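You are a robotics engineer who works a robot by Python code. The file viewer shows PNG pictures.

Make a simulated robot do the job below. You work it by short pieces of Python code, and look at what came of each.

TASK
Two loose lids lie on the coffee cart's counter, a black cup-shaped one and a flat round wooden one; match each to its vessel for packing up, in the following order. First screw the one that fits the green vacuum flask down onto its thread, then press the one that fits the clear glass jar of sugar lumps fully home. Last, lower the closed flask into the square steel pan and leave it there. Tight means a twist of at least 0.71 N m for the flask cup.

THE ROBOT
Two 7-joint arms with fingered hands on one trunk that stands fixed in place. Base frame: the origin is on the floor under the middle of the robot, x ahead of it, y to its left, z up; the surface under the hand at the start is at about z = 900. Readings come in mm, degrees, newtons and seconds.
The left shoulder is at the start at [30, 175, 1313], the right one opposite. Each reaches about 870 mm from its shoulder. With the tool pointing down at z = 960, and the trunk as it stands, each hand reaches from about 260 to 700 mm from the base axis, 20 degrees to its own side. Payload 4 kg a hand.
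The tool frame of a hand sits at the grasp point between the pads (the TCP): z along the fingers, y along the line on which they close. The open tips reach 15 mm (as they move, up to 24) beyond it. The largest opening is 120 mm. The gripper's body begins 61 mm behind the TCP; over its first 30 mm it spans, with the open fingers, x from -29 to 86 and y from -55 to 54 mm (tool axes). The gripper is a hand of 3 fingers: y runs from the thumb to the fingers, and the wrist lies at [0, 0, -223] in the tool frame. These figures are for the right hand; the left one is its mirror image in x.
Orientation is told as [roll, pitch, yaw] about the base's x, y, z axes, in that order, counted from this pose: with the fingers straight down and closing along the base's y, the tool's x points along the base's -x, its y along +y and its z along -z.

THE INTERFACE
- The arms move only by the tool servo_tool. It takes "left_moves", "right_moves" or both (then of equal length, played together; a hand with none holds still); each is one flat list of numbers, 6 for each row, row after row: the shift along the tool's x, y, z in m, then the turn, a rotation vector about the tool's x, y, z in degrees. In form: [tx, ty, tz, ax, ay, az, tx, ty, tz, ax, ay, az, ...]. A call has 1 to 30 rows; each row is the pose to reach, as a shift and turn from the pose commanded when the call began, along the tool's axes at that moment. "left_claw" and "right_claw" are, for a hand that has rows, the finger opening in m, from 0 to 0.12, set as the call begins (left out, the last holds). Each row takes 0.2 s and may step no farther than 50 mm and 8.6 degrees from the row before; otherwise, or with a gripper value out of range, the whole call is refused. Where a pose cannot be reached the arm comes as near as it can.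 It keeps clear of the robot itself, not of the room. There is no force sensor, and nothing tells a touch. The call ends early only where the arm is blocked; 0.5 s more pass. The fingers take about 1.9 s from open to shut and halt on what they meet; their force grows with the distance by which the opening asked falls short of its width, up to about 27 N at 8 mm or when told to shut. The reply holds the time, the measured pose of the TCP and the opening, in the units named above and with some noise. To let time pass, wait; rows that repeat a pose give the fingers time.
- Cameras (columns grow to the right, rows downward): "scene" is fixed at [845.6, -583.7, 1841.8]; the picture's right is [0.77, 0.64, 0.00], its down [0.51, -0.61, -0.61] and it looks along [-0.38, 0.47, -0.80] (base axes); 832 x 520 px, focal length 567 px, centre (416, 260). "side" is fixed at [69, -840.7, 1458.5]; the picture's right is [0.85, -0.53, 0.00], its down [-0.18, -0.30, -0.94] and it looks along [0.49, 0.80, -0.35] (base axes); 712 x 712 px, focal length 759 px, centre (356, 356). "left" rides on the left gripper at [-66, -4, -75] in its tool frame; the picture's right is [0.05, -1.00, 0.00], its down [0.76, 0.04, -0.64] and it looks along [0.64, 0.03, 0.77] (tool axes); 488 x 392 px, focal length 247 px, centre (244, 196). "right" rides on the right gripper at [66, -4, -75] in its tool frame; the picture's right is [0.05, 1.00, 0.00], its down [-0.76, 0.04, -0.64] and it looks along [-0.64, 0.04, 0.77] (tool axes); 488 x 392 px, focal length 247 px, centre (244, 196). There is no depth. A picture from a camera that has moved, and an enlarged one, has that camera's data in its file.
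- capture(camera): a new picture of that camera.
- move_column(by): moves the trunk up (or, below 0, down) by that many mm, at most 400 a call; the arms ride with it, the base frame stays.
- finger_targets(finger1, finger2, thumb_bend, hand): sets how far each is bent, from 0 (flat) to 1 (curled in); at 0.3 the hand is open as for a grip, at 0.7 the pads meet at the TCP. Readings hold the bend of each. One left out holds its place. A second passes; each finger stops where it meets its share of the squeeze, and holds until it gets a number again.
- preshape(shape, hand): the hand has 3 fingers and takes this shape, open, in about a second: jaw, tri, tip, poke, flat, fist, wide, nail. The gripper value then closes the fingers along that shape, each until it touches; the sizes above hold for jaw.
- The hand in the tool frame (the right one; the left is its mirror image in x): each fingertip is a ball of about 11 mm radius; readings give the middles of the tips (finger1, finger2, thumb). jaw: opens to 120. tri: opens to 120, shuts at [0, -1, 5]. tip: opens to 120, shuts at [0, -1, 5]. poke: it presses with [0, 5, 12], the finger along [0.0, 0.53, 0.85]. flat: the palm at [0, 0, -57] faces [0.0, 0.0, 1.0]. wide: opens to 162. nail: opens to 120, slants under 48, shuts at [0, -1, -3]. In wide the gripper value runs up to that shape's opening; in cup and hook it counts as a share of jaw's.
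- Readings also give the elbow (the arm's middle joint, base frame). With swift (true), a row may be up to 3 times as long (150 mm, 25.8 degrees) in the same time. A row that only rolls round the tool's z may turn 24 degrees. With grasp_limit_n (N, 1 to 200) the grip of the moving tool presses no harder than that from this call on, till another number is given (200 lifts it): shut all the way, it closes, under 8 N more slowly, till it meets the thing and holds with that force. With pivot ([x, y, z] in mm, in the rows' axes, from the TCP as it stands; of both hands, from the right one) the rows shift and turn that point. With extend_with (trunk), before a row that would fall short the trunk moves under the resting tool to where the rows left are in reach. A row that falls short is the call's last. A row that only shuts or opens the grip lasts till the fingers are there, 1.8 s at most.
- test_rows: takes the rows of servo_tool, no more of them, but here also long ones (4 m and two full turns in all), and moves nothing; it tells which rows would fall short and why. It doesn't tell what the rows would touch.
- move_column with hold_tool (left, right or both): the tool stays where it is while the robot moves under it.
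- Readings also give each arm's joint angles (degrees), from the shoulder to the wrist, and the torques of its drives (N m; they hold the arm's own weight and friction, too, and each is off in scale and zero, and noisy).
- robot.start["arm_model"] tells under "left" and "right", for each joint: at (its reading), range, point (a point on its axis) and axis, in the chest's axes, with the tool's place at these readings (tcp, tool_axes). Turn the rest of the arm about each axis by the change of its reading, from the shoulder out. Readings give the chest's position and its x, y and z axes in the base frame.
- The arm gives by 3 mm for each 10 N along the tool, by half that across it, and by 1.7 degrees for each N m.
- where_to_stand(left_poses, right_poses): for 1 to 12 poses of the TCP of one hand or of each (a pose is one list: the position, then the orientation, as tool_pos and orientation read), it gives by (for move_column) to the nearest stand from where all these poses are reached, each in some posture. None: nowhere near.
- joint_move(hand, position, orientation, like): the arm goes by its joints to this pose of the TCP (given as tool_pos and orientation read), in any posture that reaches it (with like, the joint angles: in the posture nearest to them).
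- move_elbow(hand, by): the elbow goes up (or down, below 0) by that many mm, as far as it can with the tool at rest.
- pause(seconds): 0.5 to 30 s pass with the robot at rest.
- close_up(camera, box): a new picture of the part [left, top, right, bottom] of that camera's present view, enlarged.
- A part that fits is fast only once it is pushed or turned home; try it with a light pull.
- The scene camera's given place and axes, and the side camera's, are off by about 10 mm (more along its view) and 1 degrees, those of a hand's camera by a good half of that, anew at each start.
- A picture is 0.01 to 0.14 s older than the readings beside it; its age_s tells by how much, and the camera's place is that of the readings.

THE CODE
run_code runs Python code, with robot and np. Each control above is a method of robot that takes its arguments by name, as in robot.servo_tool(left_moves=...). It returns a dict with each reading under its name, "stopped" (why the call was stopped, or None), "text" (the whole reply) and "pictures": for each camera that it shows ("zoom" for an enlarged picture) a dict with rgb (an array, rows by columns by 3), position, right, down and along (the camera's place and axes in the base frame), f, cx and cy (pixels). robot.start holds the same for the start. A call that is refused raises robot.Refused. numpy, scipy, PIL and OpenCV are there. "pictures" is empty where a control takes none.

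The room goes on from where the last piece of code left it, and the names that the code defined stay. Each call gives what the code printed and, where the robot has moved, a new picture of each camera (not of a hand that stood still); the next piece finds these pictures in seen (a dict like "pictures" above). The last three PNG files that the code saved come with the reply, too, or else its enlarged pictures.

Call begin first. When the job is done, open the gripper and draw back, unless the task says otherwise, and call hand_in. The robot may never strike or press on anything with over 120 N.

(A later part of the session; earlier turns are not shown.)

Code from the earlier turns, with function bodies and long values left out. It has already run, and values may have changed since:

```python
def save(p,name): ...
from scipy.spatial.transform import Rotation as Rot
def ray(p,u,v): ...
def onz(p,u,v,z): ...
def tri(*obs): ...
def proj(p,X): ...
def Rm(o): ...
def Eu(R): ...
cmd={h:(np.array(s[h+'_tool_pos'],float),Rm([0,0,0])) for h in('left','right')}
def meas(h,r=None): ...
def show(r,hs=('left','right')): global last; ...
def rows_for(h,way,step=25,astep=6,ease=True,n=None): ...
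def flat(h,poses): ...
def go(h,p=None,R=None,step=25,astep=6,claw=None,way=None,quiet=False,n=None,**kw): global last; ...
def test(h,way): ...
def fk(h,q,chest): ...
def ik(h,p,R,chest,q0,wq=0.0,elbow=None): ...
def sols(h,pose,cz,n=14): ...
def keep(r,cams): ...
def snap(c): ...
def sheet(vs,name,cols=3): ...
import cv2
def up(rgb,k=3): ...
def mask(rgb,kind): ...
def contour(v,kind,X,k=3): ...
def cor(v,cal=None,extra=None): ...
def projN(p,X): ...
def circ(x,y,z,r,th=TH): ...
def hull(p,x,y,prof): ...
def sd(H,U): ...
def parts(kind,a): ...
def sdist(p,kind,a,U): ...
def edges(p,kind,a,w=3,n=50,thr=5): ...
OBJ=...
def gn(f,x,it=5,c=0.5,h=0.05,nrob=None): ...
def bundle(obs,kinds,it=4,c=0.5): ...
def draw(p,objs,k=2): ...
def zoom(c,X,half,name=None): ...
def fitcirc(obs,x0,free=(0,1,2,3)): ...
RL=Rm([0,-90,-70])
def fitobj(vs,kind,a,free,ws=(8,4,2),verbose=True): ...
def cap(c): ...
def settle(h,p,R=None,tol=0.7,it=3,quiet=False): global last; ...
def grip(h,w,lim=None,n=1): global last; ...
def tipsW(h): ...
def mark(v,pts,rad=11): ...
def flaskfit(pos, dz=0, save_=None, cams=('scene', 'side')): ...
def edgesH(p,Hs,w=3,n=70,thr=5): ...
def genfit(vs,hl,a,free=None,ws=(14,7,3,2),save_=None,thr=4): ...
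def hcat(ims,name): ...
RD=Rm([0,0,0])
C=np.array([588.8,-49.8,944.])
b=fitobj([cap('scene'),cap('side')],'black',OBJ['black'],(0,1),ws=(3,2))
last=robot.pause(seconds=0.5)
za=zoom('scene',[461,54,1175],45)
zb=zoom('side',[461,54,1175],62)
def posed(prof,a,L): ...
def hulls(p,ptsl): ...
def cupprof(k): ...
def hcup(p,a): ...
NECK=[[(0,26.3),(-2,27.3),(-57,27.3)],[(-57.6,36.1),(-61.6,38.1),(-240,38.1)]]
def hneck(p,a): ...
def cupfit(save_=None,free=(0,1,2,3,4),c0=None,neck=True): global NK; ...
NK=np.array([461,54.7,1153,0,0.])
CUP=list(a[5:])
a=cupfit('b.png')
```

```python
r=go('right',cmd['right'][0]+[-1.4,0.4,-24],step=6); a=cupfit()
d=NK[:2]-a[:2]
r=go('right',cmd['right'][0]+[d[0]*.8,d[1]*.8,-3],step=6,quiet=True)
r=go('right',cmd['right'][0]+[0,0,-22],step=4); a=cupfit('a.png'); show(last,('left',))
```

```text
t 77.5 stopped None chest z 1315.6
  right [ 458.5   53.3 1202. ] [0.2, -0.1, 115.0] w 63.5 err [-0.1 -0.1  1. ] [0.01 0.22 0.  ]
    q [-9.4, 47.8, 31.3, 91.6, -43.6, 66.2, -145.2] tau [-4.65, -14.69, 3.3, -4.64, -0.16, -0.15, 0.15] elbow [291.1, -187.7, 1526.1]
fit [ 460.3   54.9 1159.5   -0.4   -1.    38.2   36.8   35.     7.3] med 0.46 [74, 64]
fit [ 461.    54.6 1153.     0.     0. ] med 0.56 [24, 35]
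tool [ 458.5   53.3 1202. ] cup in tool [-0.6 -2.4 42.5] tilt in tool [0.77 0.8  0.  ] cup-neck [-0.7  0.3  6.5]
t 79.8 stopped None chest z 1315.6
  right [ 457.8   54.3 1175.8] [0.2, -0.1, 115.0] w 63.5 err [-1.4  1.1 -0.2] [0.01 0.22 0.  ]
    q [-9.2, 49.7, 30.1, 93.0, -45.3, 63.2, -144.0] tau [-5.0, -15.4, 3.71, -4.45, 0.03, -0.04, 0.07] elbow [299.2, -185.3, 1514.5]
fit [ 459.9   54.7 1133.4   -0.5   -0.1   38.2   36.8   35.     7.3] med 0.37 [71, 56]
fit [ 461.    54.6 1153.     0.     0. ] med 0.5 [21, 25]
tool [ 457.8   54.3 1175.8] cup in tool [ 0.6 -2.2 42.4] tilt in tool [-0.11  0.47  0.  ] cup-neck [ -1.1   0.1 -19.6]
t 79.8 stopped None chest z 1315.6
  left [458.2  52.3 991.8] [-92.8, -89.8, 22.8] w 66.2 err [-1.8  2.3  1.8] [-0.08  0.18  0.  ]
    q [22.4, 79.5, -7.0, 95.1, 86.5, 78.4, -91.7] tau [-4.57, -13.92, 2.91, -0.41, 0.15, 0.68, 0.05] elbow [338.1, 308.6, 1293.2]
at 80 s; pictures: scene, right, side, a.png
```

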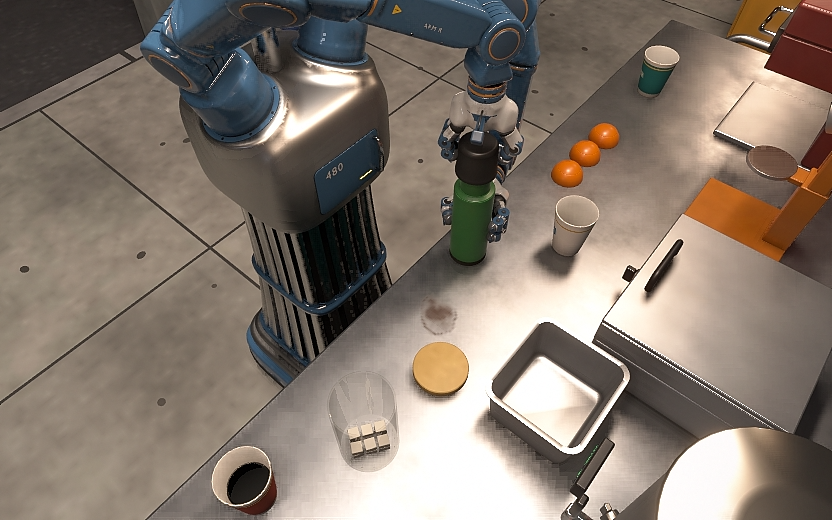

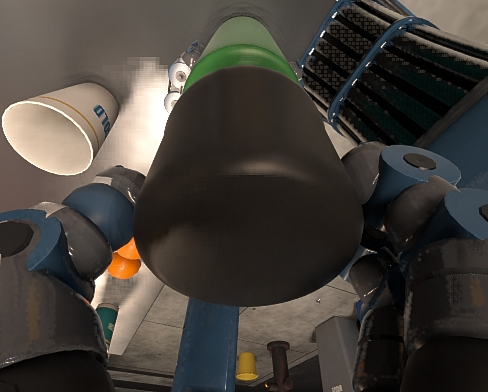

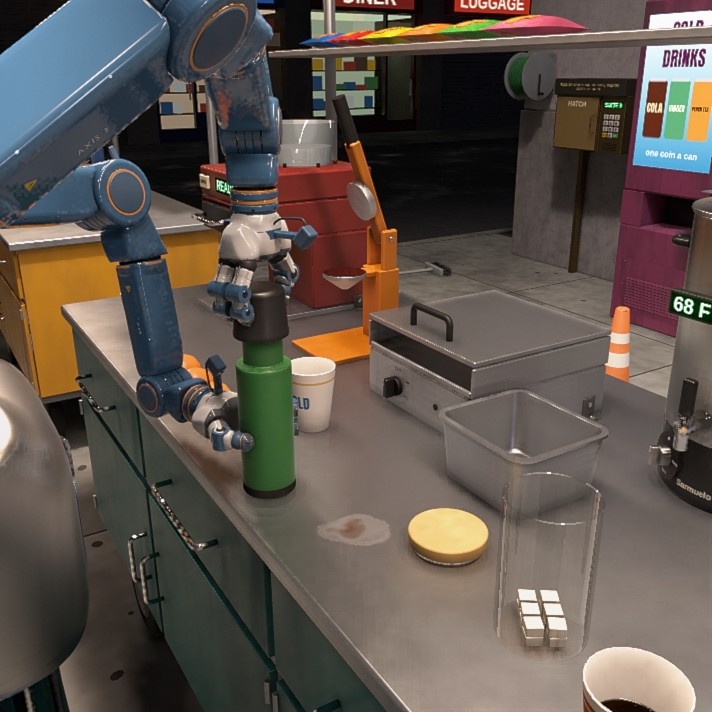

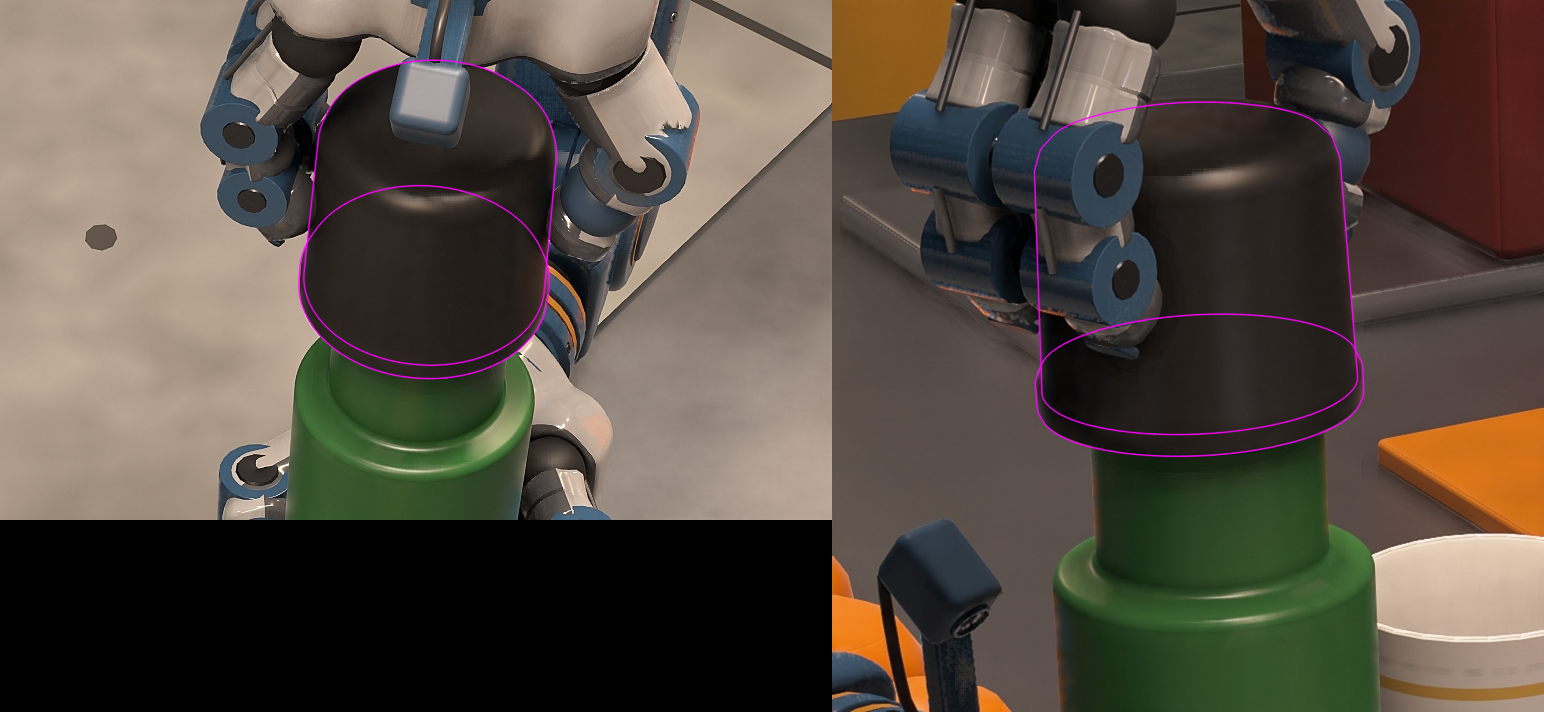

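```python
def jac(h,r=None):
    r=r or last; q=np.array(r[h+'_joint angles'],float); ch=np.array(r['chest position'])
    t,R,_=fk(h,q,ch); J=[]
    for i in range(7):
        d=q.copy(); d[i]+=0.1; t2,R2,_=fk(h,d,ch)
        J.append(np.r_[(t2-t)/1000,Rot.from_matrix(R2@R.T).as_rotvec()]/np.radians(0.1))
    return np.array(J)
def force(h,tau0,r=None):
    # force that the hand exerts on the world
    r=r or last; J=jac(h,r); d=np.array(r[h+'_joint torques'])-tau0; w=np.array([1/.3,1/.4,1/.3,1/.3,1/.15,1/.15,0])
    return np.linalg.lstsq(J[:,:3]*w[:,None],d*w,rcond=None)[0]
def tau(h): return np.array(last[h+'_joint torques'])
def descend(h,dz,nmax,fmax=4,tau0=None,adapt=True):
    tau0=tau(h) if tau0 is None else tau0
    for i in range(nmax):
        r=go(h,cmd[h][0]-[0,0,dz],quiet=True); f=force(h,tau0); e=meas(h)[0]-cmd[h][0]
        print(round(cmd[h][0][2],1),meas(h)[0],'ez',round(e[2],1),'F',f.round(1),tau(h))
        if f[2]<-fmax or r['stopped']: break
        if adapt and f[2]>-1.5: tau0=0.6*tau0+0.4*tau(h)
    return tau0
r=go('right',cmd['right'][0]+[1.0,-0.2,-4],step=4,quiet=True)
tau0=descend('right',2,20)
a=cupfit('a.png')
```

```text
1170.0 [ 459.5   53.4 1170. ] ez 0.0 F [ 0.5  0.3 -0.1] [ -4.85 -14.69   3.55  -5.14  -0.16   0.     0.09]
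1168.0 [ 460.2   52.1 1170.6] ez 2.6 F [0.5 0.1 0.4] [ -4.65 -15.21   3.75  -5.03  -0.21  -0.12   0.08]
1166.0 [ 458.5   52.1 1168.1] ez 2.1 F [-0.3 -0.9 -0.1] [ -4.26 -15.43   3.27  -4.37  -0.18   0.     0.13]
1164.0 [ 459.    52.9 1164.4] ez 0.4 F [ 0.6  0.4 -0.4] [ -4.61 -14.68   3.48  -5.3   -0.17  -0.05   0.04]
1162.0 [ 459.1   51.5 1162.9] ez 0.9 F [0.4 0.1 0.2] [ -4.57 -14.7    3.67  -5.46  -0.21   0.02   0.05]
1160.0 [ 460.2   52.7 1161.9] ez 1.9 F [0.3 0.5 1. ] [ -5.17 -15.52   3.61  -5.28  -0.23  -0.18   0.09]
1158.0 [ 461.    52.2 1159.7] ez 1.7 F [ 0.3 -0.4  0.1] [ -4.29 -15.56   3.53  -5.1   -0.24  -0.16   0.16]
1156.0 [ 460.7   53.5 1157.1] ez 1.1 F [-1.1 -0.4  2.3] [ -4.79 -16.26   4.22  -4.98  -0.09   0.01   0.17]
1154.0 [ 459.5   54.6 1154.2] ez 0.2 F [ 0.4 -0.1 -0.3] [ -4.5  -15.96   3.51  -4.95  -0.19  -0.2    0.07]
1152.0 [ 460.6   53.7 1154.5] ez 2.5 F [-0.   0.1  0.1] [ -4.38 -15.95   3.95  -4.88  -0.18  -0.19   0.19]
1150.0 [ 461.8   53.5 1150.5] ez 0.5 F [ 0.3  0.1 -0.9] [ -4.19 -15.18   3.85  -5.16  -0.18  -0.12   0.11]
1148.0 [ 460.3   53.7 1148.1] ez 0.1 F [ 0.3  0.6 -0.5] [ -4.67 -15.39   3.83  -4.99  -0.26  -0.27   0.11]
1146.0 [ 459.9   53.4 1145.8] ez -0.2 F [ 0.5 -0.2  1. ] [ -4.41 -16.26   3.88  -5.3   -0.25  -0.27   0.06]
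1144.0 [ 459.9   53.5 1145.5] ez 1.5 F [ 1.   1.  -3.6] [ -4.49 -14.26   3.15  -4.93  -0.37  -0.47   0.18]
1142.0 [ 459.7   53.7 1145.3] ez 3.3 F [ 1.5  2.  -9. ] [ -3.86 -12.03   2.51  -3.89  -0.44  -0.75   0.19]
fit [ 461.7   54.6 1102.4   -0.     0.6   38.2   36.8   35.     7.3] med 0.48 [73, 54]
fit [ 461.5   54.6 1153.     0.     0. ] med 0.76 [21, 20]
tool [ 459.7   53.7 1145.3] cup in tool [ 0.1 -2.3 42.8] tilt in tool [-0.51 -0.22  0.  ] cup-neck [  0.2  -0.  -50.6]
at 89 s; pictures: scene, right, left, side, a.png
```

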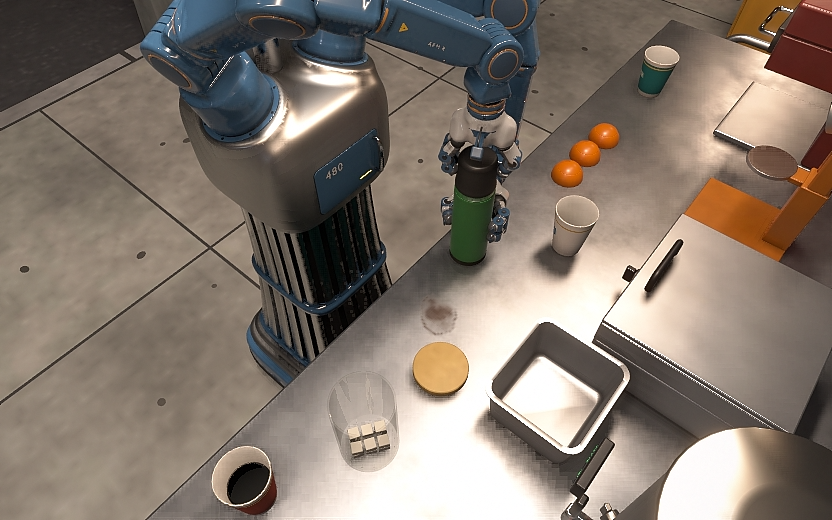

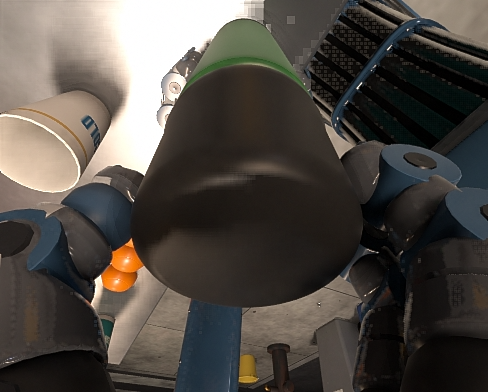

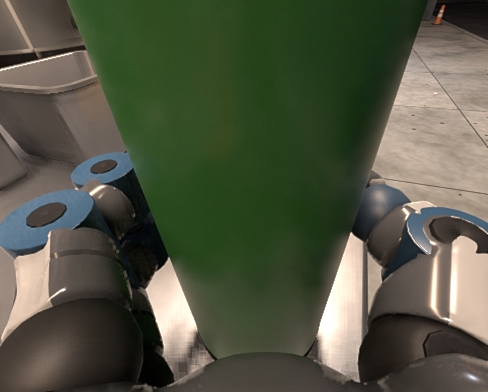

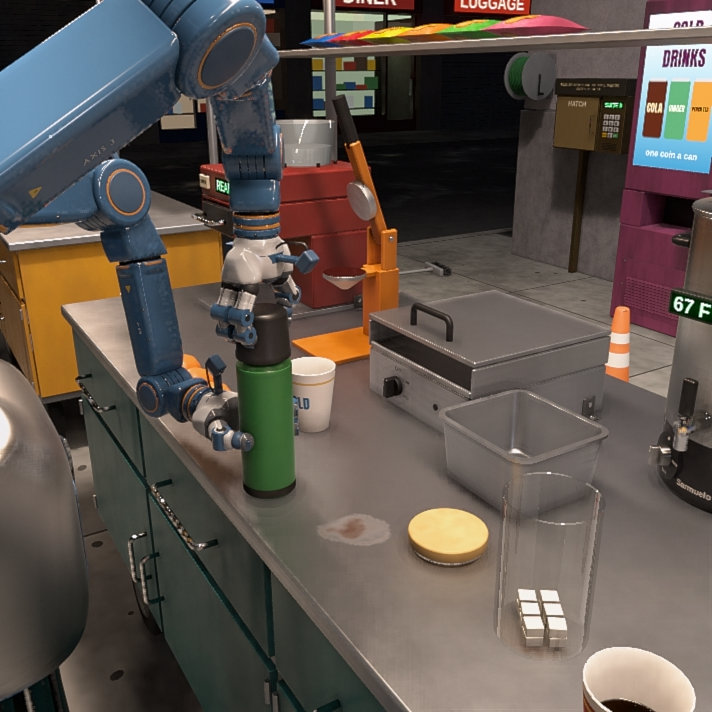

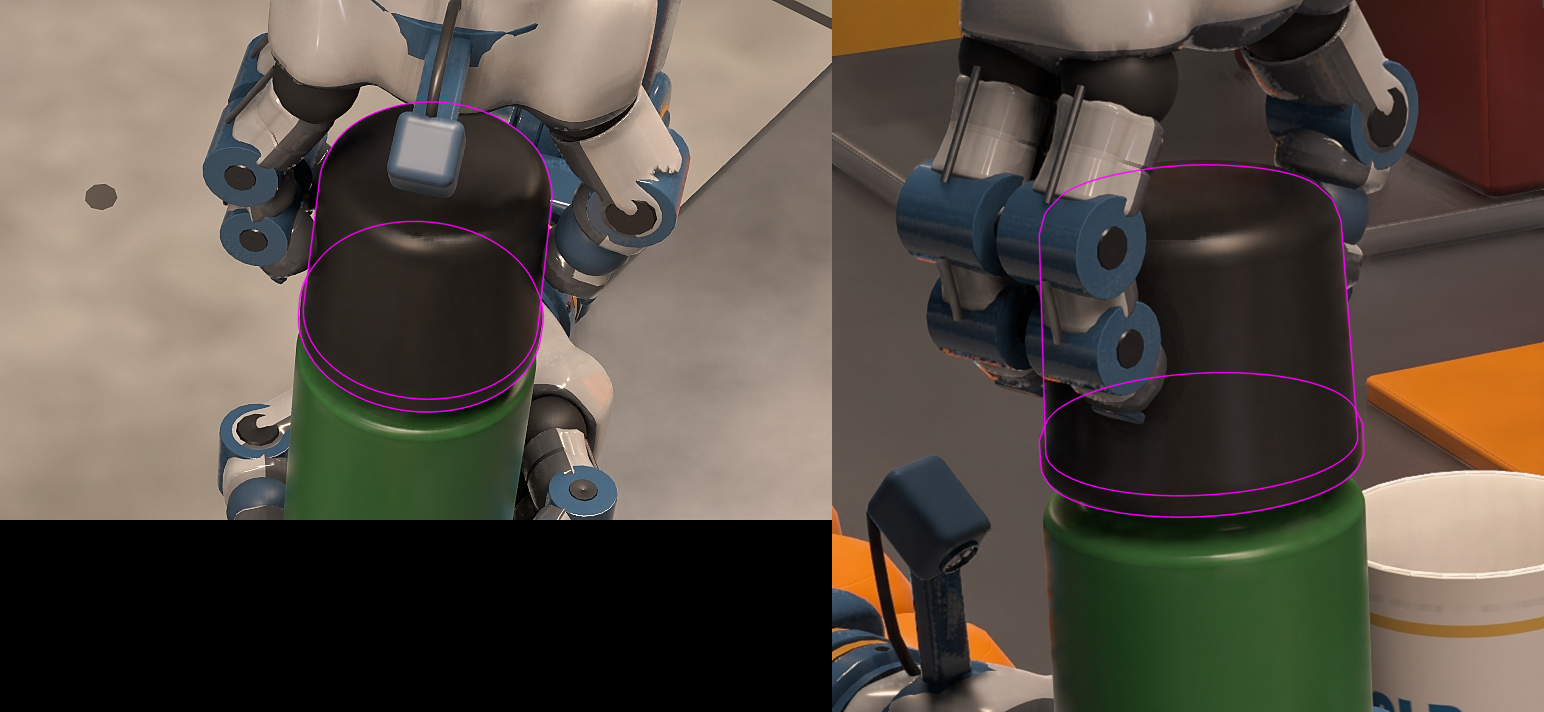

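```python
e_t=np.array([1.0,0.4,0]); yaw=115.
AX=cmd['right'][0]+cmd['right'][1]@e_t
log=[]
def turn(d,dz=0,n=None):
    global yaw,AX
    yaw-=d; AX=AX-[0,0,dz]; R=Rm([0,0,yaw])
    r=go('right',AX-R@e_t,R,astep=7,quiet=True,n=n)
    p,Rr=meas('right'); lag=Rot.from_matrix(Rr@R.T).as_rotvec(degrees=True)
    pl,Rl=meas('left'); ll=Rot.from_matrix(Rl@RL.T).as_rotvec(degrees=True)
    f=force('right',tau0)
    print(f"yaw {yaw:.0f} cz {AX[2]:.1f} p {p} lag {lag.round(1)} t7 {tau('right')[6]:.2f} q7 {r['right_joint angles'][6]} F {f.round(0)} w {r['right_width']} | L {pl} {ll.round(1)} w {r['left_width']} t5,6 {tau('left')[4:]}",r['stopped'] or '')
    log.append((yaw,p[2],tau('right')[6],lag[2]))
    return tau('right')[6],lag[2],p[2]-AX[2]
for i in range(8):
    t7,lag,ez=turn(15,0.15)
    if abs(t7-0.12)>0.5 or abs(lag)>1.2 or last['stopped']: break
a=cupfit('a.png')
```

```text
yaw 100 cz 1141.8 p [ 459.8   55.2 1144.7] lag [0.  0.  0.3] t7 0.24 q7 -129.4 F [ 0.  1. -6.] w 63.9 | L [458.2  52.3 991.9] [-0.1  0.2 -0.1] w 66.1 t5,6 [-0.17  0.93  0.06] 
yaw 85 cz 1141.7 p [ 461.1   54.5 1144. ] lag [0.1 0.1 0.2] t7 0.27 q7 -116.2 F [ 1.  1. -6.] w 63.9 | L [458.4  52.4 991.9] [-0.1  0.2 -0.2] w 66.1 t5,6 [-0.19  0.92  0.08] 
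yaw 70 cz 1141.5 p [ 461.    53.2 1146.3] lag [ 0.2 -0.2  0.4] t7 0.28 q7 -102.9 F [-0.  0. -6.] w 63.9 | L [458.2  52.4 991.9] [-0.   0.1 -0.2] w 66.1 t5,6 [0.03 0.93 0.09] 
yaw 55 cz 1141.4 p [ 461.3   53.3 1146.2] lag [ 0.1 -0.2  0.3] t7 0.27 q7 -89.5 F [-0.  1. -7.] w 63.3 | L [458.3  52.5 991.9] [-0.   0.2 -0.1] w 66.1 t5,6 [-0.07  0.86  0.08] 
yaw 40 cz 1141.2 p [ 461.    52.  1144.6] lag [ 0.1 -0.3  0.3] t7 0.23 q7 -76.6 F [ 0. -0. -5.] w 63.3 | L [458.3  52.4 991.9] [0.  0.2 0. ] w 66.1 t5,6 [-0.08  0.93  0.06] 
yaw 25 cz 1141.1 p [ 461.    52.2 1144.4] lag [-0.1 -0.3  0.2] t7 0.25 q7 -63.4 F [ 1.  1. -8.] w 63.3 | L [458.2  52.7 992. ] [-0.   0.2  0. ] w 66.1 t5,6 [-0.19  0.85  0.08] 
yaw 10 cz 1140.9 p [ 460.8   51.7 1144.3] lag [-0.1  0.1  0.2] t7 0.20 q7 -50.8 F [ 1.  1. -7.] w 63.9 | L [458.2  52.8 991.9] [ 0.   0.1 -0.3] w 66.1 t5,6 [-0.02  0.81  0.09] 
yaw -5 cz 1140.8 p [ 461.6   51.4 1143.9] lag [-0.  -0.3  0.3] t7 0.30 q7 -37.9 F [ 2.  1. -8.] w 63.9 | L [458.3  52.7 992. ] [-0.   0.1 -0.1] w 66.1 t5,6 [-0.22  0.83  0.08] 
fit [ 461.3   55.4 1095.5   -0.1    0.8   38.2   36.8   35.     7.3] med 0.43 [35, 57]
fit [ 461.1   55.6 1153.     0.     0. ] med 0.62 [26, 20]
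tool [ 461.6   51.4 1143.9] cup in tool [ 0.9  4.  48.4] tilt in tool [ 0.21  0.74 -0.  ] cup-neck [  0.2  -0.2 -57.5]
at 97 s; pictures: scene, right, left, side, a.png
```

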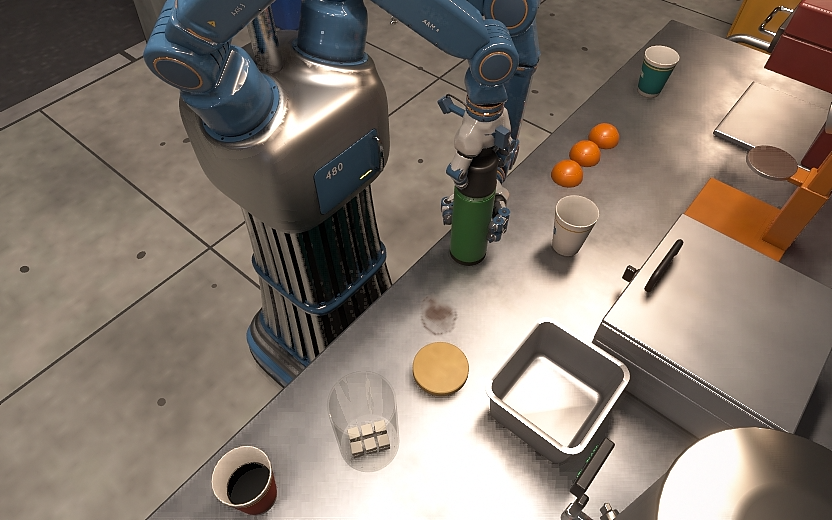

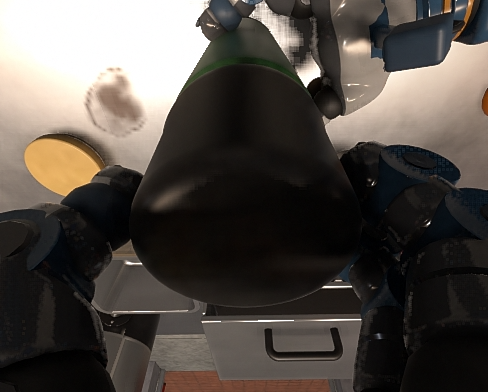

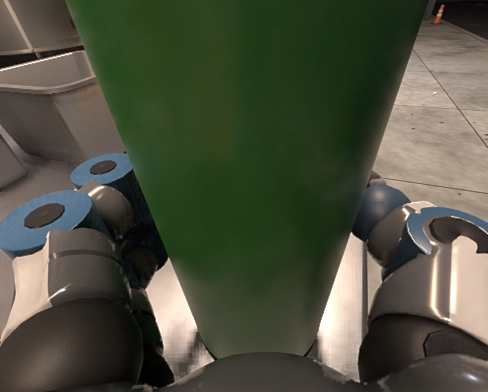

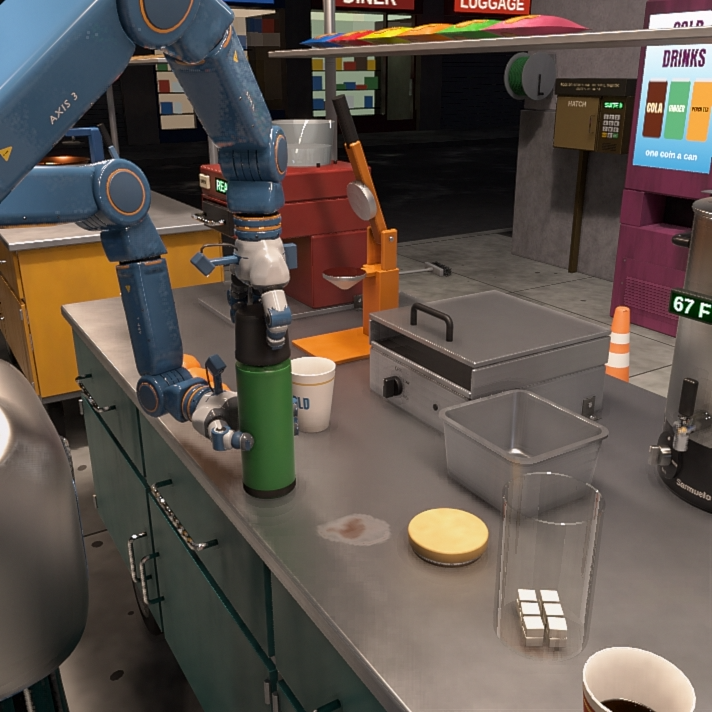

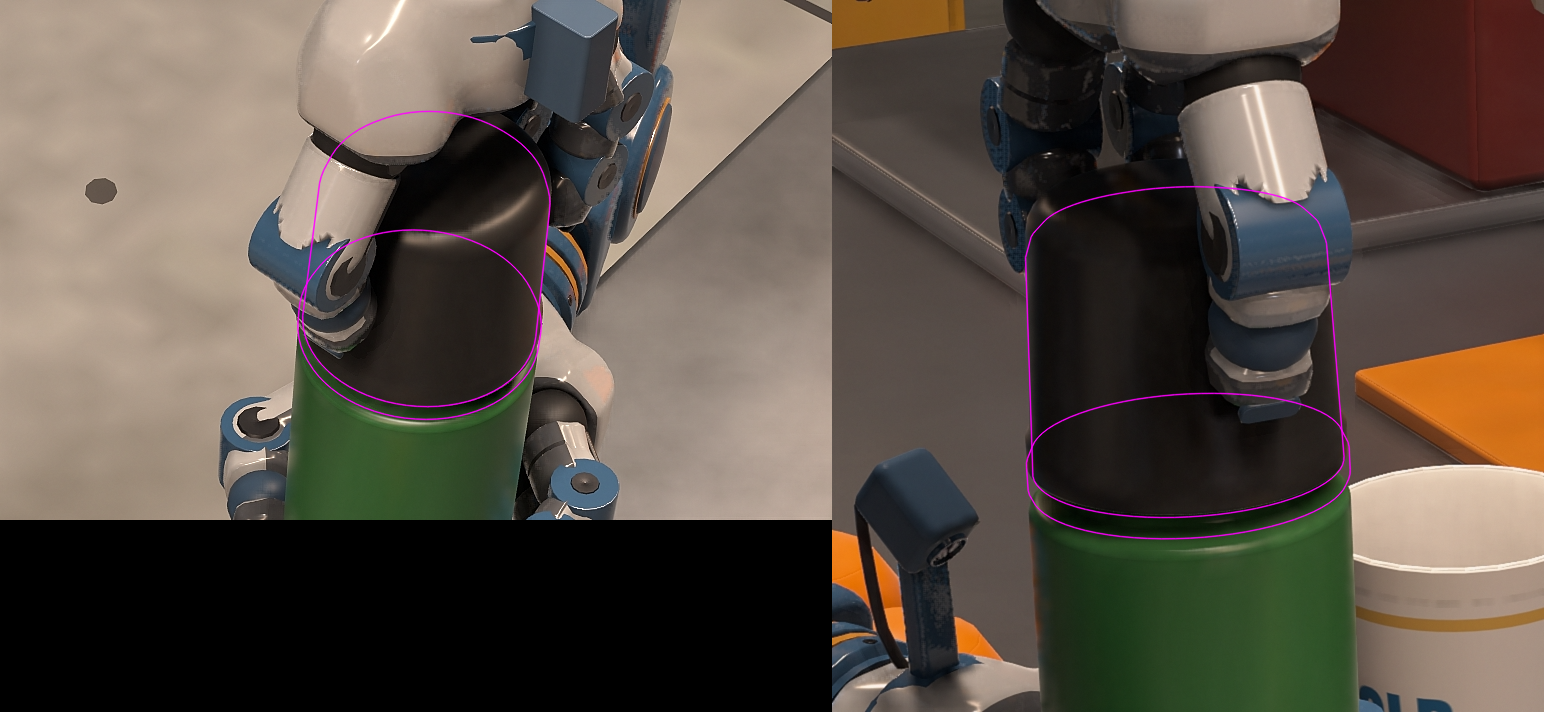

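```python
for i in range(17):
    t7,lag,ez=turn(12,0.12)
    if abs(t7-0.12)>0.45 or abs(lag)>1.2 or last['stopped'] or last['right_joint angles'][6]>150: break
za=zoom('scene',[461,54,1120],45); zb=zoom('side',[461,54,1120],62); hcat([za['rgb'],zb['rgb']],'a.png')
```

```text
yaw -17 cz 1140.7 p [ 459.7   50.4 1143.5] lag [ 0.  -0.2  0.2] t7 0.28 q7 -27.7 F [ 2.  1. -9.] w 63.9 | L [458.1  52.7 991.9] [ 0.   0.1 -0.1] w 66.1 t5,6 [-0.15  0.88  0.1 ] 
yaw -29 cz 1140.6 p [ 461.3   51.6 1144.9] lag [-0.4 -0.3 -0. ] t7 0.20 q7 -17.4 F [ 3.  1. -7.] w 63.9 | L [459.4  52.5 992.6] [-0.   0.2  0. ] w 66.1 t5,6 [-0.33  0.85  0.04] 
yaw -41 cz 1140.4 p [ 461.5   51.1 1144.8] lag [-0.2  0.1  0.2] t7 0.25 q7 -7.8 F [ 4.  1. -7.] w 63.9 | L [459.6  52.4 992.5] [-0.   0.3  0.1] w 66.2 t5,6 [-0.39  0.79  0.05] 
yaw -53 cz 1140.3 p [ 459.5   50.2 1143. ] lag [-0.2 -0.  -0. ] t7 0.29 q7 2.3 F [ 4.  1. -8.] w 63.9 | L [459.5  52.5 992.5] [-0.   0.2 -0. ] w 66.1 t5,6 [-0.5   0.85  0.04] 
yaw -65 cz 1140.2 p [ 459.3   50.2 1143. ] lag [-0.2  0.   0.3] t7 0.24 q7 11.9 F [ 5.  1. -6.] w 63.9 | L [459.6  52.4 992.5] [-0.   0.3 -0.1] w 66.1 t5,6 [-0.62  0.85 -0.02] 
yaw -77 cz 1140.1 p [ 459.1   50.5 1143. ] lag [-0.1 -0.   0.2] t7 0.15 q7 21.6 F [ 5. -0. -8.] w 63.6 | L [459.7  52.4 992.5] [-0.1  0.3  0. ] w 66.1 t5,6 [-0.55  0.79 -0.02] 
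yaw -89 cz 1140.0 p [ 458.7   51.3 1143. ] lag [0.1 0.  0.2] t7 0.21 q7 31.3 F [ 5. -0. -7.] w 63.6 | L [459.7  52.4 992.5] [-0.1  0.3 -0. ] w 66.1 t5,6 [-0.44  0.83 -0.03] 
yaw -101 cz 1139.8 p [ 459.    52.6 1142.4] lag [0.2 0.3 0. ] t7 0.19 q7 41.0 F [ 5. -1. -7.] w 63.6 | L [459.7  52.5 992.6] [-0.1  0.3 -0. ] w 66.1 t5,6 [-0.56  0.82 -0.03] 
yaw -113 cz 1139.7 p [ 459.5   50.5 1143.1] lag [0.1 0.1 0.3] t7 0.19 q7 50.4 F [ 6. -1. -6.] w 63.6 | L [459.9  52.2 992.6] [-0.1  0.4 -0.1] w 66.1 t5,6 [-0.61  0.9  -0.06] 
yaw -125 cz 1139.6 p [ 459.    50.8 1142.9] lag [ 0.4 -0.1  0. ] t7 0.23 q7 60.1 F [ 5. -2. -6.] w 63.6 | L [459.8  52.2 992.6] [-0.1  0.3  0.1] w 66.1 t5,6 [-0.57  0.9  -0.03] 
yaw -137 cz 1139.5 p [ 456.9   53.1 1142.9] lag [-0.  -0.3 -0. ] t7 0.23 q7 69.7 F [ 5. -3. -4.] w 63.6 | L [459.7  52.2 992.5] [-0.1  0.3 -0.1] w 66.1 t5,6 [-0.48  0.97 -0.05] 
yaw -149 cz 1139.4 p [ 456.9   53.  1142.8] lag [ 0.1 -0.4 -0. ] t7 0.19 q7 79.2 F [ 5. -3. -5.] w 63.6 | L [459.9  51.7 991.9] [-0.1  0.3 -0. ] w 66.1 t5,6 [-0.49  0.94  0.  ] 
yaw -161 cz 1139.2 p [ 456.6   53.5 1142.5] lag [0. 0. 0.] t7 0.22 q7 88.7 F [ 6. -4. -7.] w 63.6 | L [459.8  51.7 991.9] [-0.1  0.2 -0.1] w 66.1 t5,6 [-0.49  1.    0.03] 
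yaw -173 cz 1139.1 p [ 457.3   53.3 1142.5] lag [-0.1 -0.1  0.3] t7 0.25 q7 97.9 F [ 6. -4. -5.] w 63.6 | L [459.9  51.5 992. ] [-0.1  0.3  0. ] w 66.1 t5,6 [-0.49  0.98 -0.04] 
yaw -185 cz 1139.0 p [ 457.8   53.5 1141.2] lag [-0.  -0.4  0.3] t7 0.24 q7 107.6 F [ 5. -4. -3.] w 63.6 | L [459.8  51.5 991.9] [-0.1  0.4 -0. ] w 66.1 t5,6 [-0.42  1.03 -0.01] 
yaw -197 cz 1138.9 p [ 459.3   53.  1142.3] lag [-0.1 -0.1  0.1] t7 0.27 q7 117.1 F [ 5. -6. -3.] w 63.6 | L [460.1  51.3 992. ] [-0.1  0.3 -0. ] w 66.2 t5,6 [-0.44  0.86 -0.01] 
yaw -209 cz 1138.8 p [ 459.    54.  1141.2] lag [-0.3 -0.1  0.2] t7 0.23 q7 127.0 F [ 5. -5. -3.] w 63.6 | L [459.9  51.7 992. ] [-0.1  0.2 -0. ] w 66.1 t5,6 [-0.51  1.   -0.03]
at 110 s; pictures: scene, right, left, side, a.png
```

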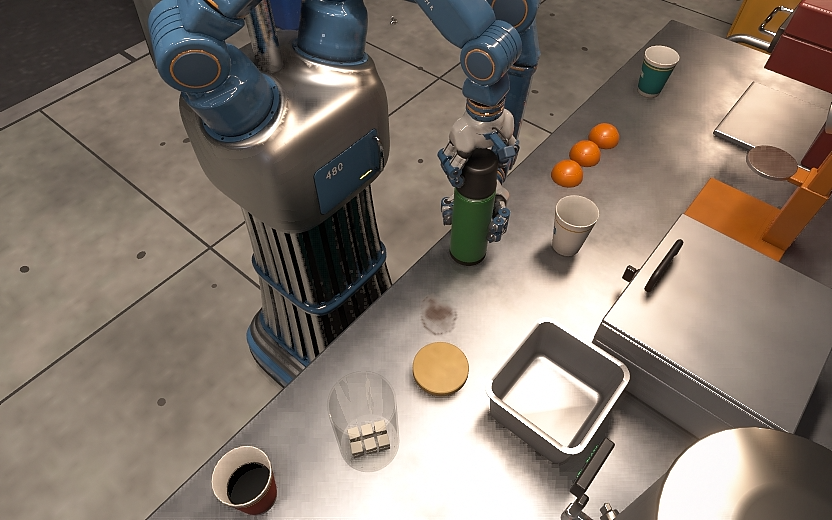

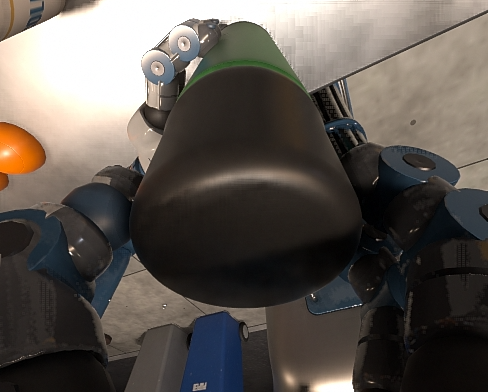

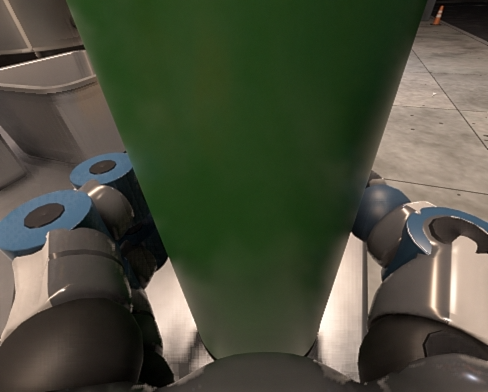

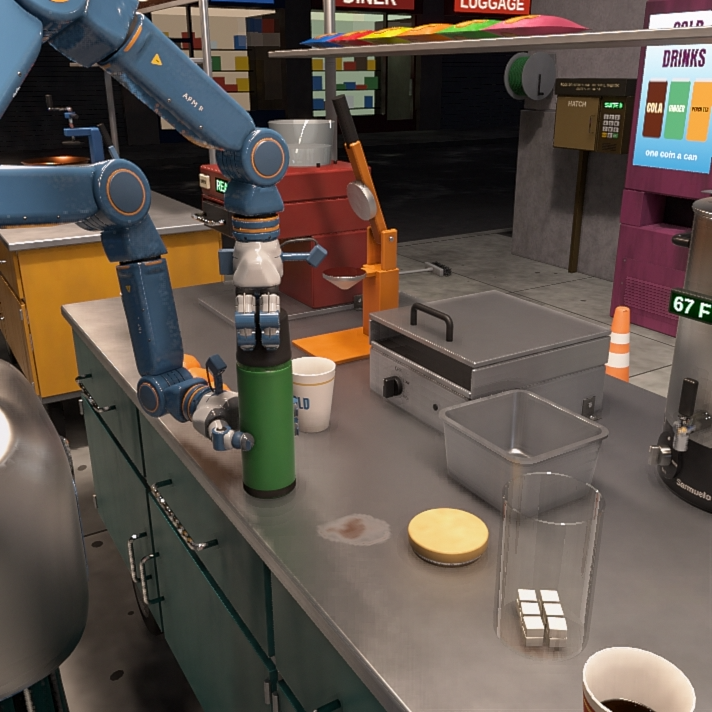

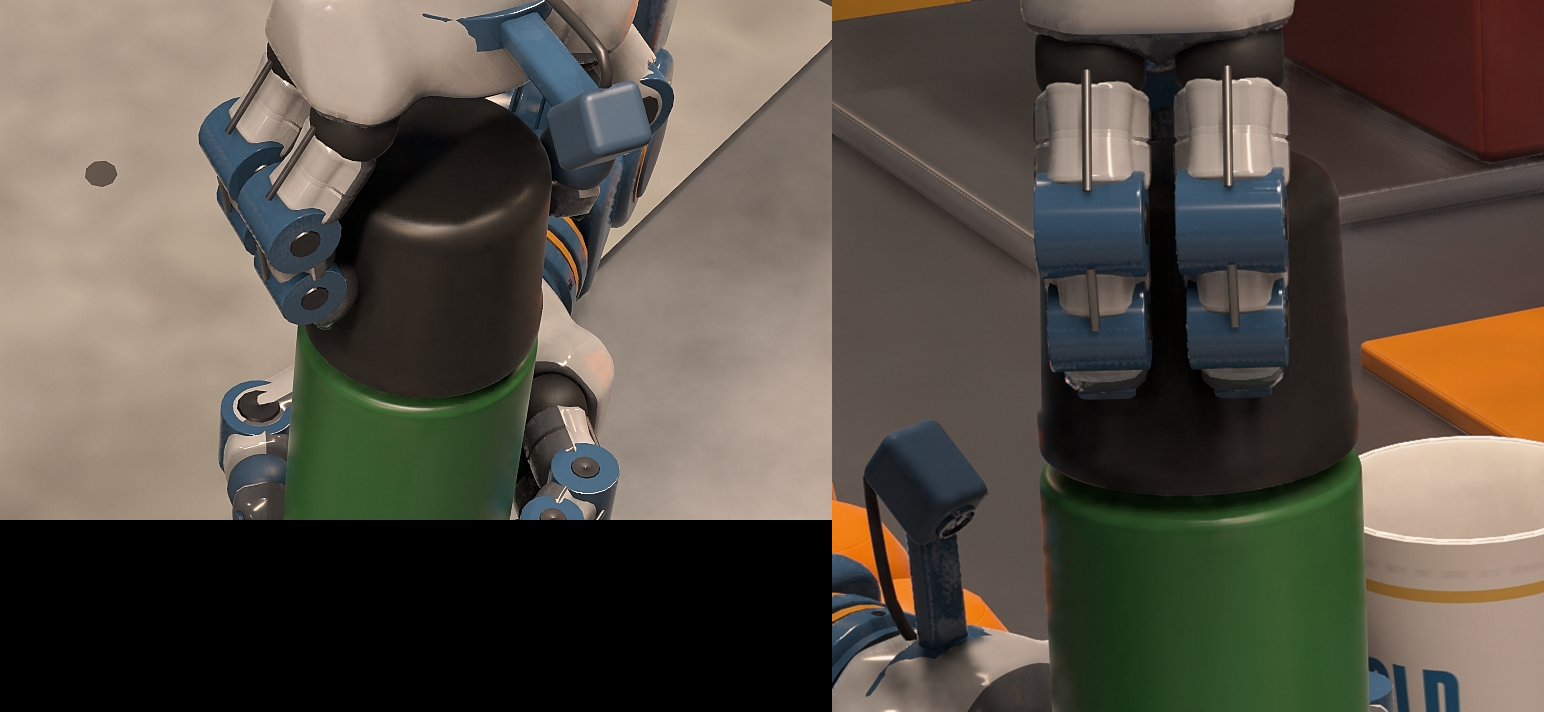

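```python
r=go('right',cmd['right'][0]+[0,0,2.2],quiet=True)
grip('right',100); show(last)
AX=np.array([459.3,52.3,1142.]); e_t=np.zeros(3)
r=go('right',way=[(AX,Rm([0,0,-110])),(AX,Rm([0,0,-10])),(AX,Rm([0,0,70]))],astep=8)
yaw=70.
za=zoom('scene',[461,54,1120],45); zb=zoom('side',[461,54,1120],62); hcat([za['rgb'],zb['rgb']],'a.png')
```

```text
grip right w 100.2 bend [0.37, 0.37, 0.37] tips [[14.9, 60.5, 5.5], [-14.7, 59.6, 4.9], [-0.3, -61.6, 3.5]] None
t 111.9 stopped None chest z 1315.6
  left [459.6  51.6 991.7] [-90.1, -89.8, 20.1] w 66.2 err [-0.4  1.6  1.7] [-0.07  0.19  0.  ]
    q [22.4, 79.6, -7.1, 95.0, 86.5, 78.4, -91.5] tau [-4.74, -13.97, 3.1, -0.54, 0.2, 0.96, 0.04] elbow [337.7, 305.0, 1297.8]
  right [ 459.6   52.8 1141.1] [0.1, 0.0, 151.0] w 100.2 err [0.  0.1 0.1] [-0.09  0.05 -0.  ]
    q [-58.7, 59.5, -45.6, 94.2, 26.7, 50.1, 127.0] tau [-4.27, -13.97, -2.46, -5.58, -0.1, -0.11, 0.11] elbow [208.0, 2.7, 1537.5]
t 120.1 stopped None chest z 1315.6
  right [ 459.    53.9 1142.2] [0.0, -0.1, 70.1] w 100.5 err [-0.3  1.6  0.2] [ 0.09 -0.03  0.1 ]
    q [-13.8, 50.6, 20.7, 94.5, -41.6, 55.7, -101.6] tau [-4.39, -15.89, 3.51, -5.48, -0.07, -0.03, 0.09] elbow [297.3, -165.0, 1515.4]
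at 120 s; pictures: scene, right, side, a.png
```

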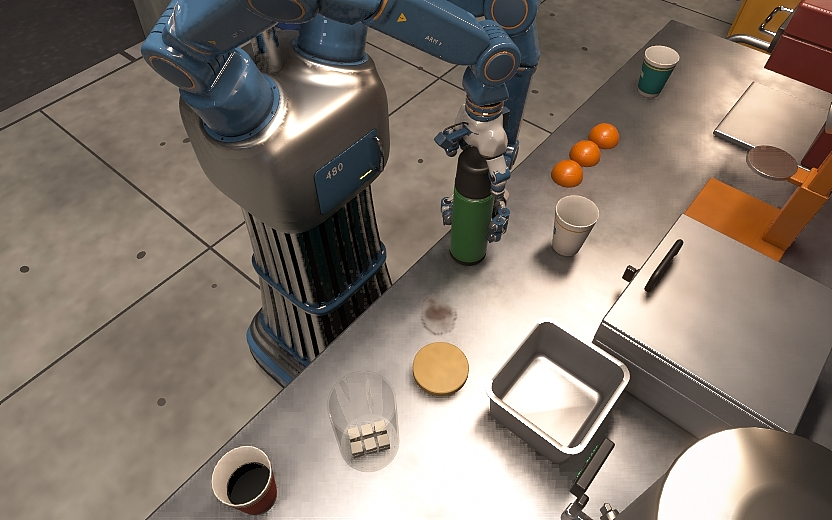

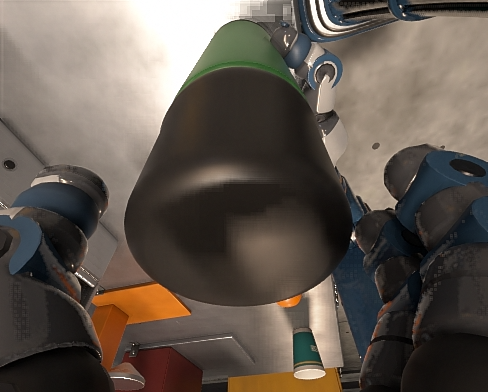

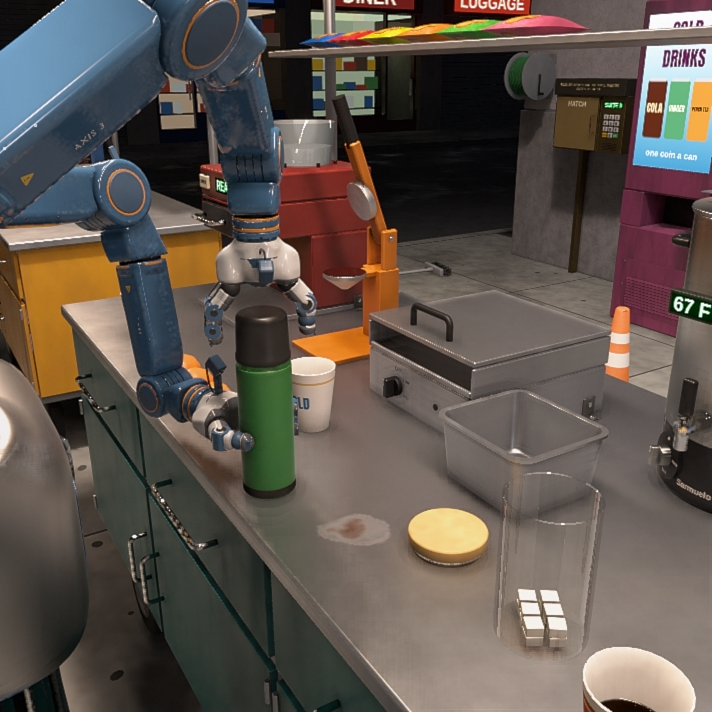

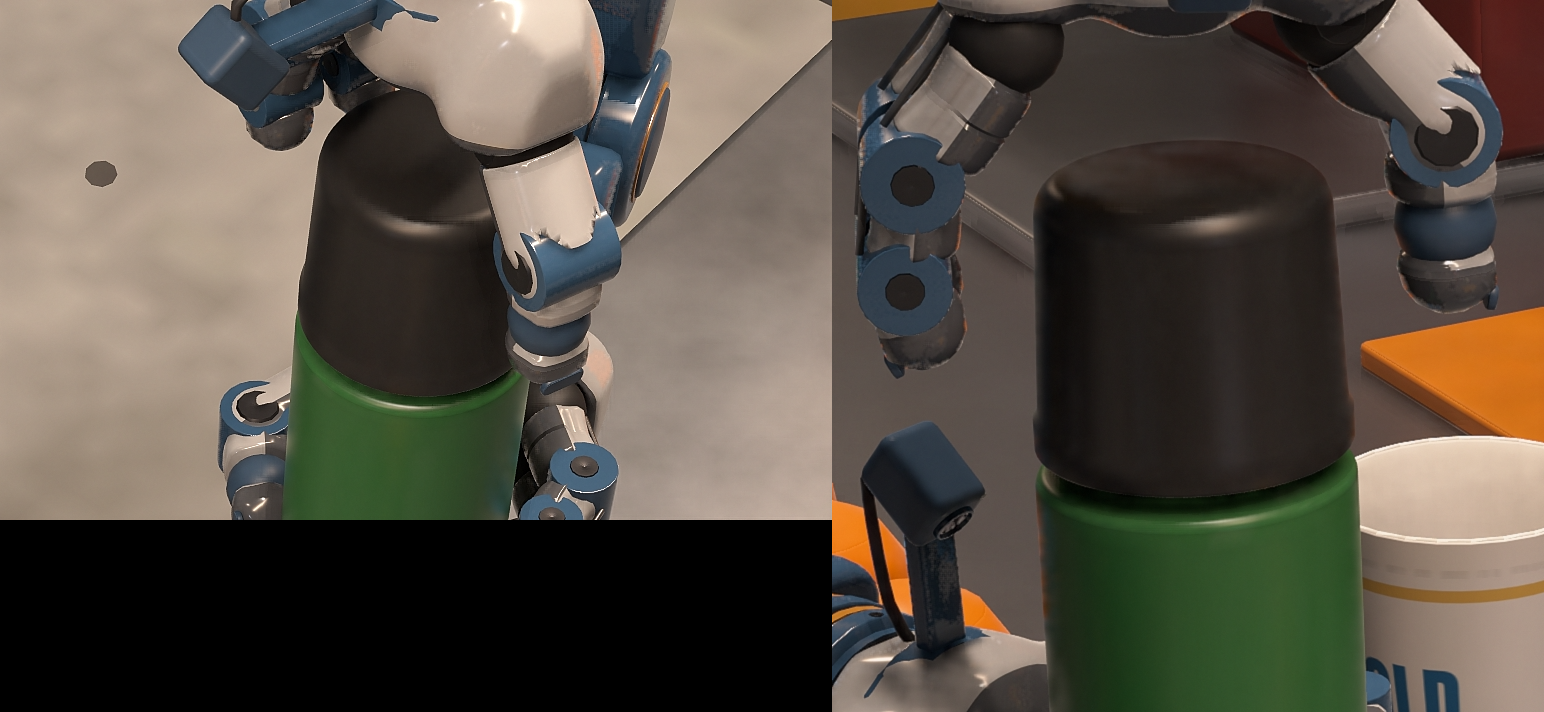

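```python
r=go('right',cmd['right'][0]+[1.8,-1.2,0])
tau0=tau('right')
grip('right',80); grip('right',0,6); grip('right',0,200,n=3); show(last)
AX=cmd['right'][0]-[0,0,1.0]
for i in range(20):
    t7,lag,ez=turn(10,0.11)
    if abs(t7-0.12)>0.4 or abs(lag)>1.1 or last['stopped'] or last['right_joint angles'][6]>150: break
za=zoom('scene',[461,54,1120],45); zb=zoom('side',[461,54,1120],62); hcat([za['rgb'],zb['rgb']],'a.png')
```

```text
t 120.7 stopped None chest z 1315.6
  right [ 460.8   51.3 1144. ] [0.0, -0.1, 69.9] w 100.5 err [-0.3  0.2  2. ] [ 0.09 -0.03 -0.1 ]
    q [-13.7, 50.5, 20.7, 94.3, -41.5, 55.8, -101.7] tau [-4.32, -14.42, 3.1, -5.06, -0.12, -0.12, 0.06] elbow [300.0, -163.9, 1519.4]
grip right w 80.0 bend [0.43, 0.43, 0.44] tips [[15.1, 51.0, 5.2], [-15.1, 50.9, 3.9], [0.0, -50.6, 3.2]] None
grip right w 66.4 bend [0.48, 0.48, 0.48] tips [[14.9, 43.4, 5.5], [-14.8, 44.2, 5.6], [-0.2, -44.9, 3.3]] None
grip right w 63.9 bend [0.49, 0.48, 0.49] tips [[16.7, 43.6, 4.8], [-14.4, 41.9, 3.7], [0.1, -43.7, 2.5]] None
t 124.7 stopped None chest z 1315.6
  left [459.6  51.9 991.8] [-102.3, -89.8, 32.3] w 66.2 err [-0.4  1.9  1.8] [-0.11  0.17 -0.  ]
    q [22.4, 79.5, -7.0, 95.1, 86.5, 78.4, -91.7] tau [-4.76, -14.33, 2.83, -0.37, 0.32, 0.67, 0.05] elbow [337.7, 305.0, 1297.8]
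  right [ 458.7   51.7 1143.3] [0.1, -0.1, 69.9] w 63.9 err [-2.4  0.6  1.3] [ 0.13  0.06 -0.1 ]
    q [-13.7, 50.6, 20.6, 94.4, -41.6, 55.7, -101.6] tau [-5.57, -17.27, 3.9, -4.64, -0.03, -0.11, 0.17] elbow [295.5, -165.5, 1515.5]
yaw 60 cz 1140.9 p [ 459.2   51.3 1142.9] lag [0.1 0.  0.2] t7 0.22 q7 -93.3 F [-1. -1.  1.] w 63.9 | L [459.7  51.6 991.8] [-0.   0.1  0. ] w 66.2 t5,6 [0.33 0.73 0.04] 
yaw 50 cz 1140.8 p [ 460.5   52.6 1141.8] lag [ 0.2 -0.1  0.7] t7 0.71 q7 -84.8 F [-1. -0. -1.] w 63.7 | L [459.5  51.5 991.8] [-0.1  0.2 -0.4] w 66.2 t5,6 [0.58 1.04 0.08]
at 127 s; pictures: scene, right, side, a.png
```

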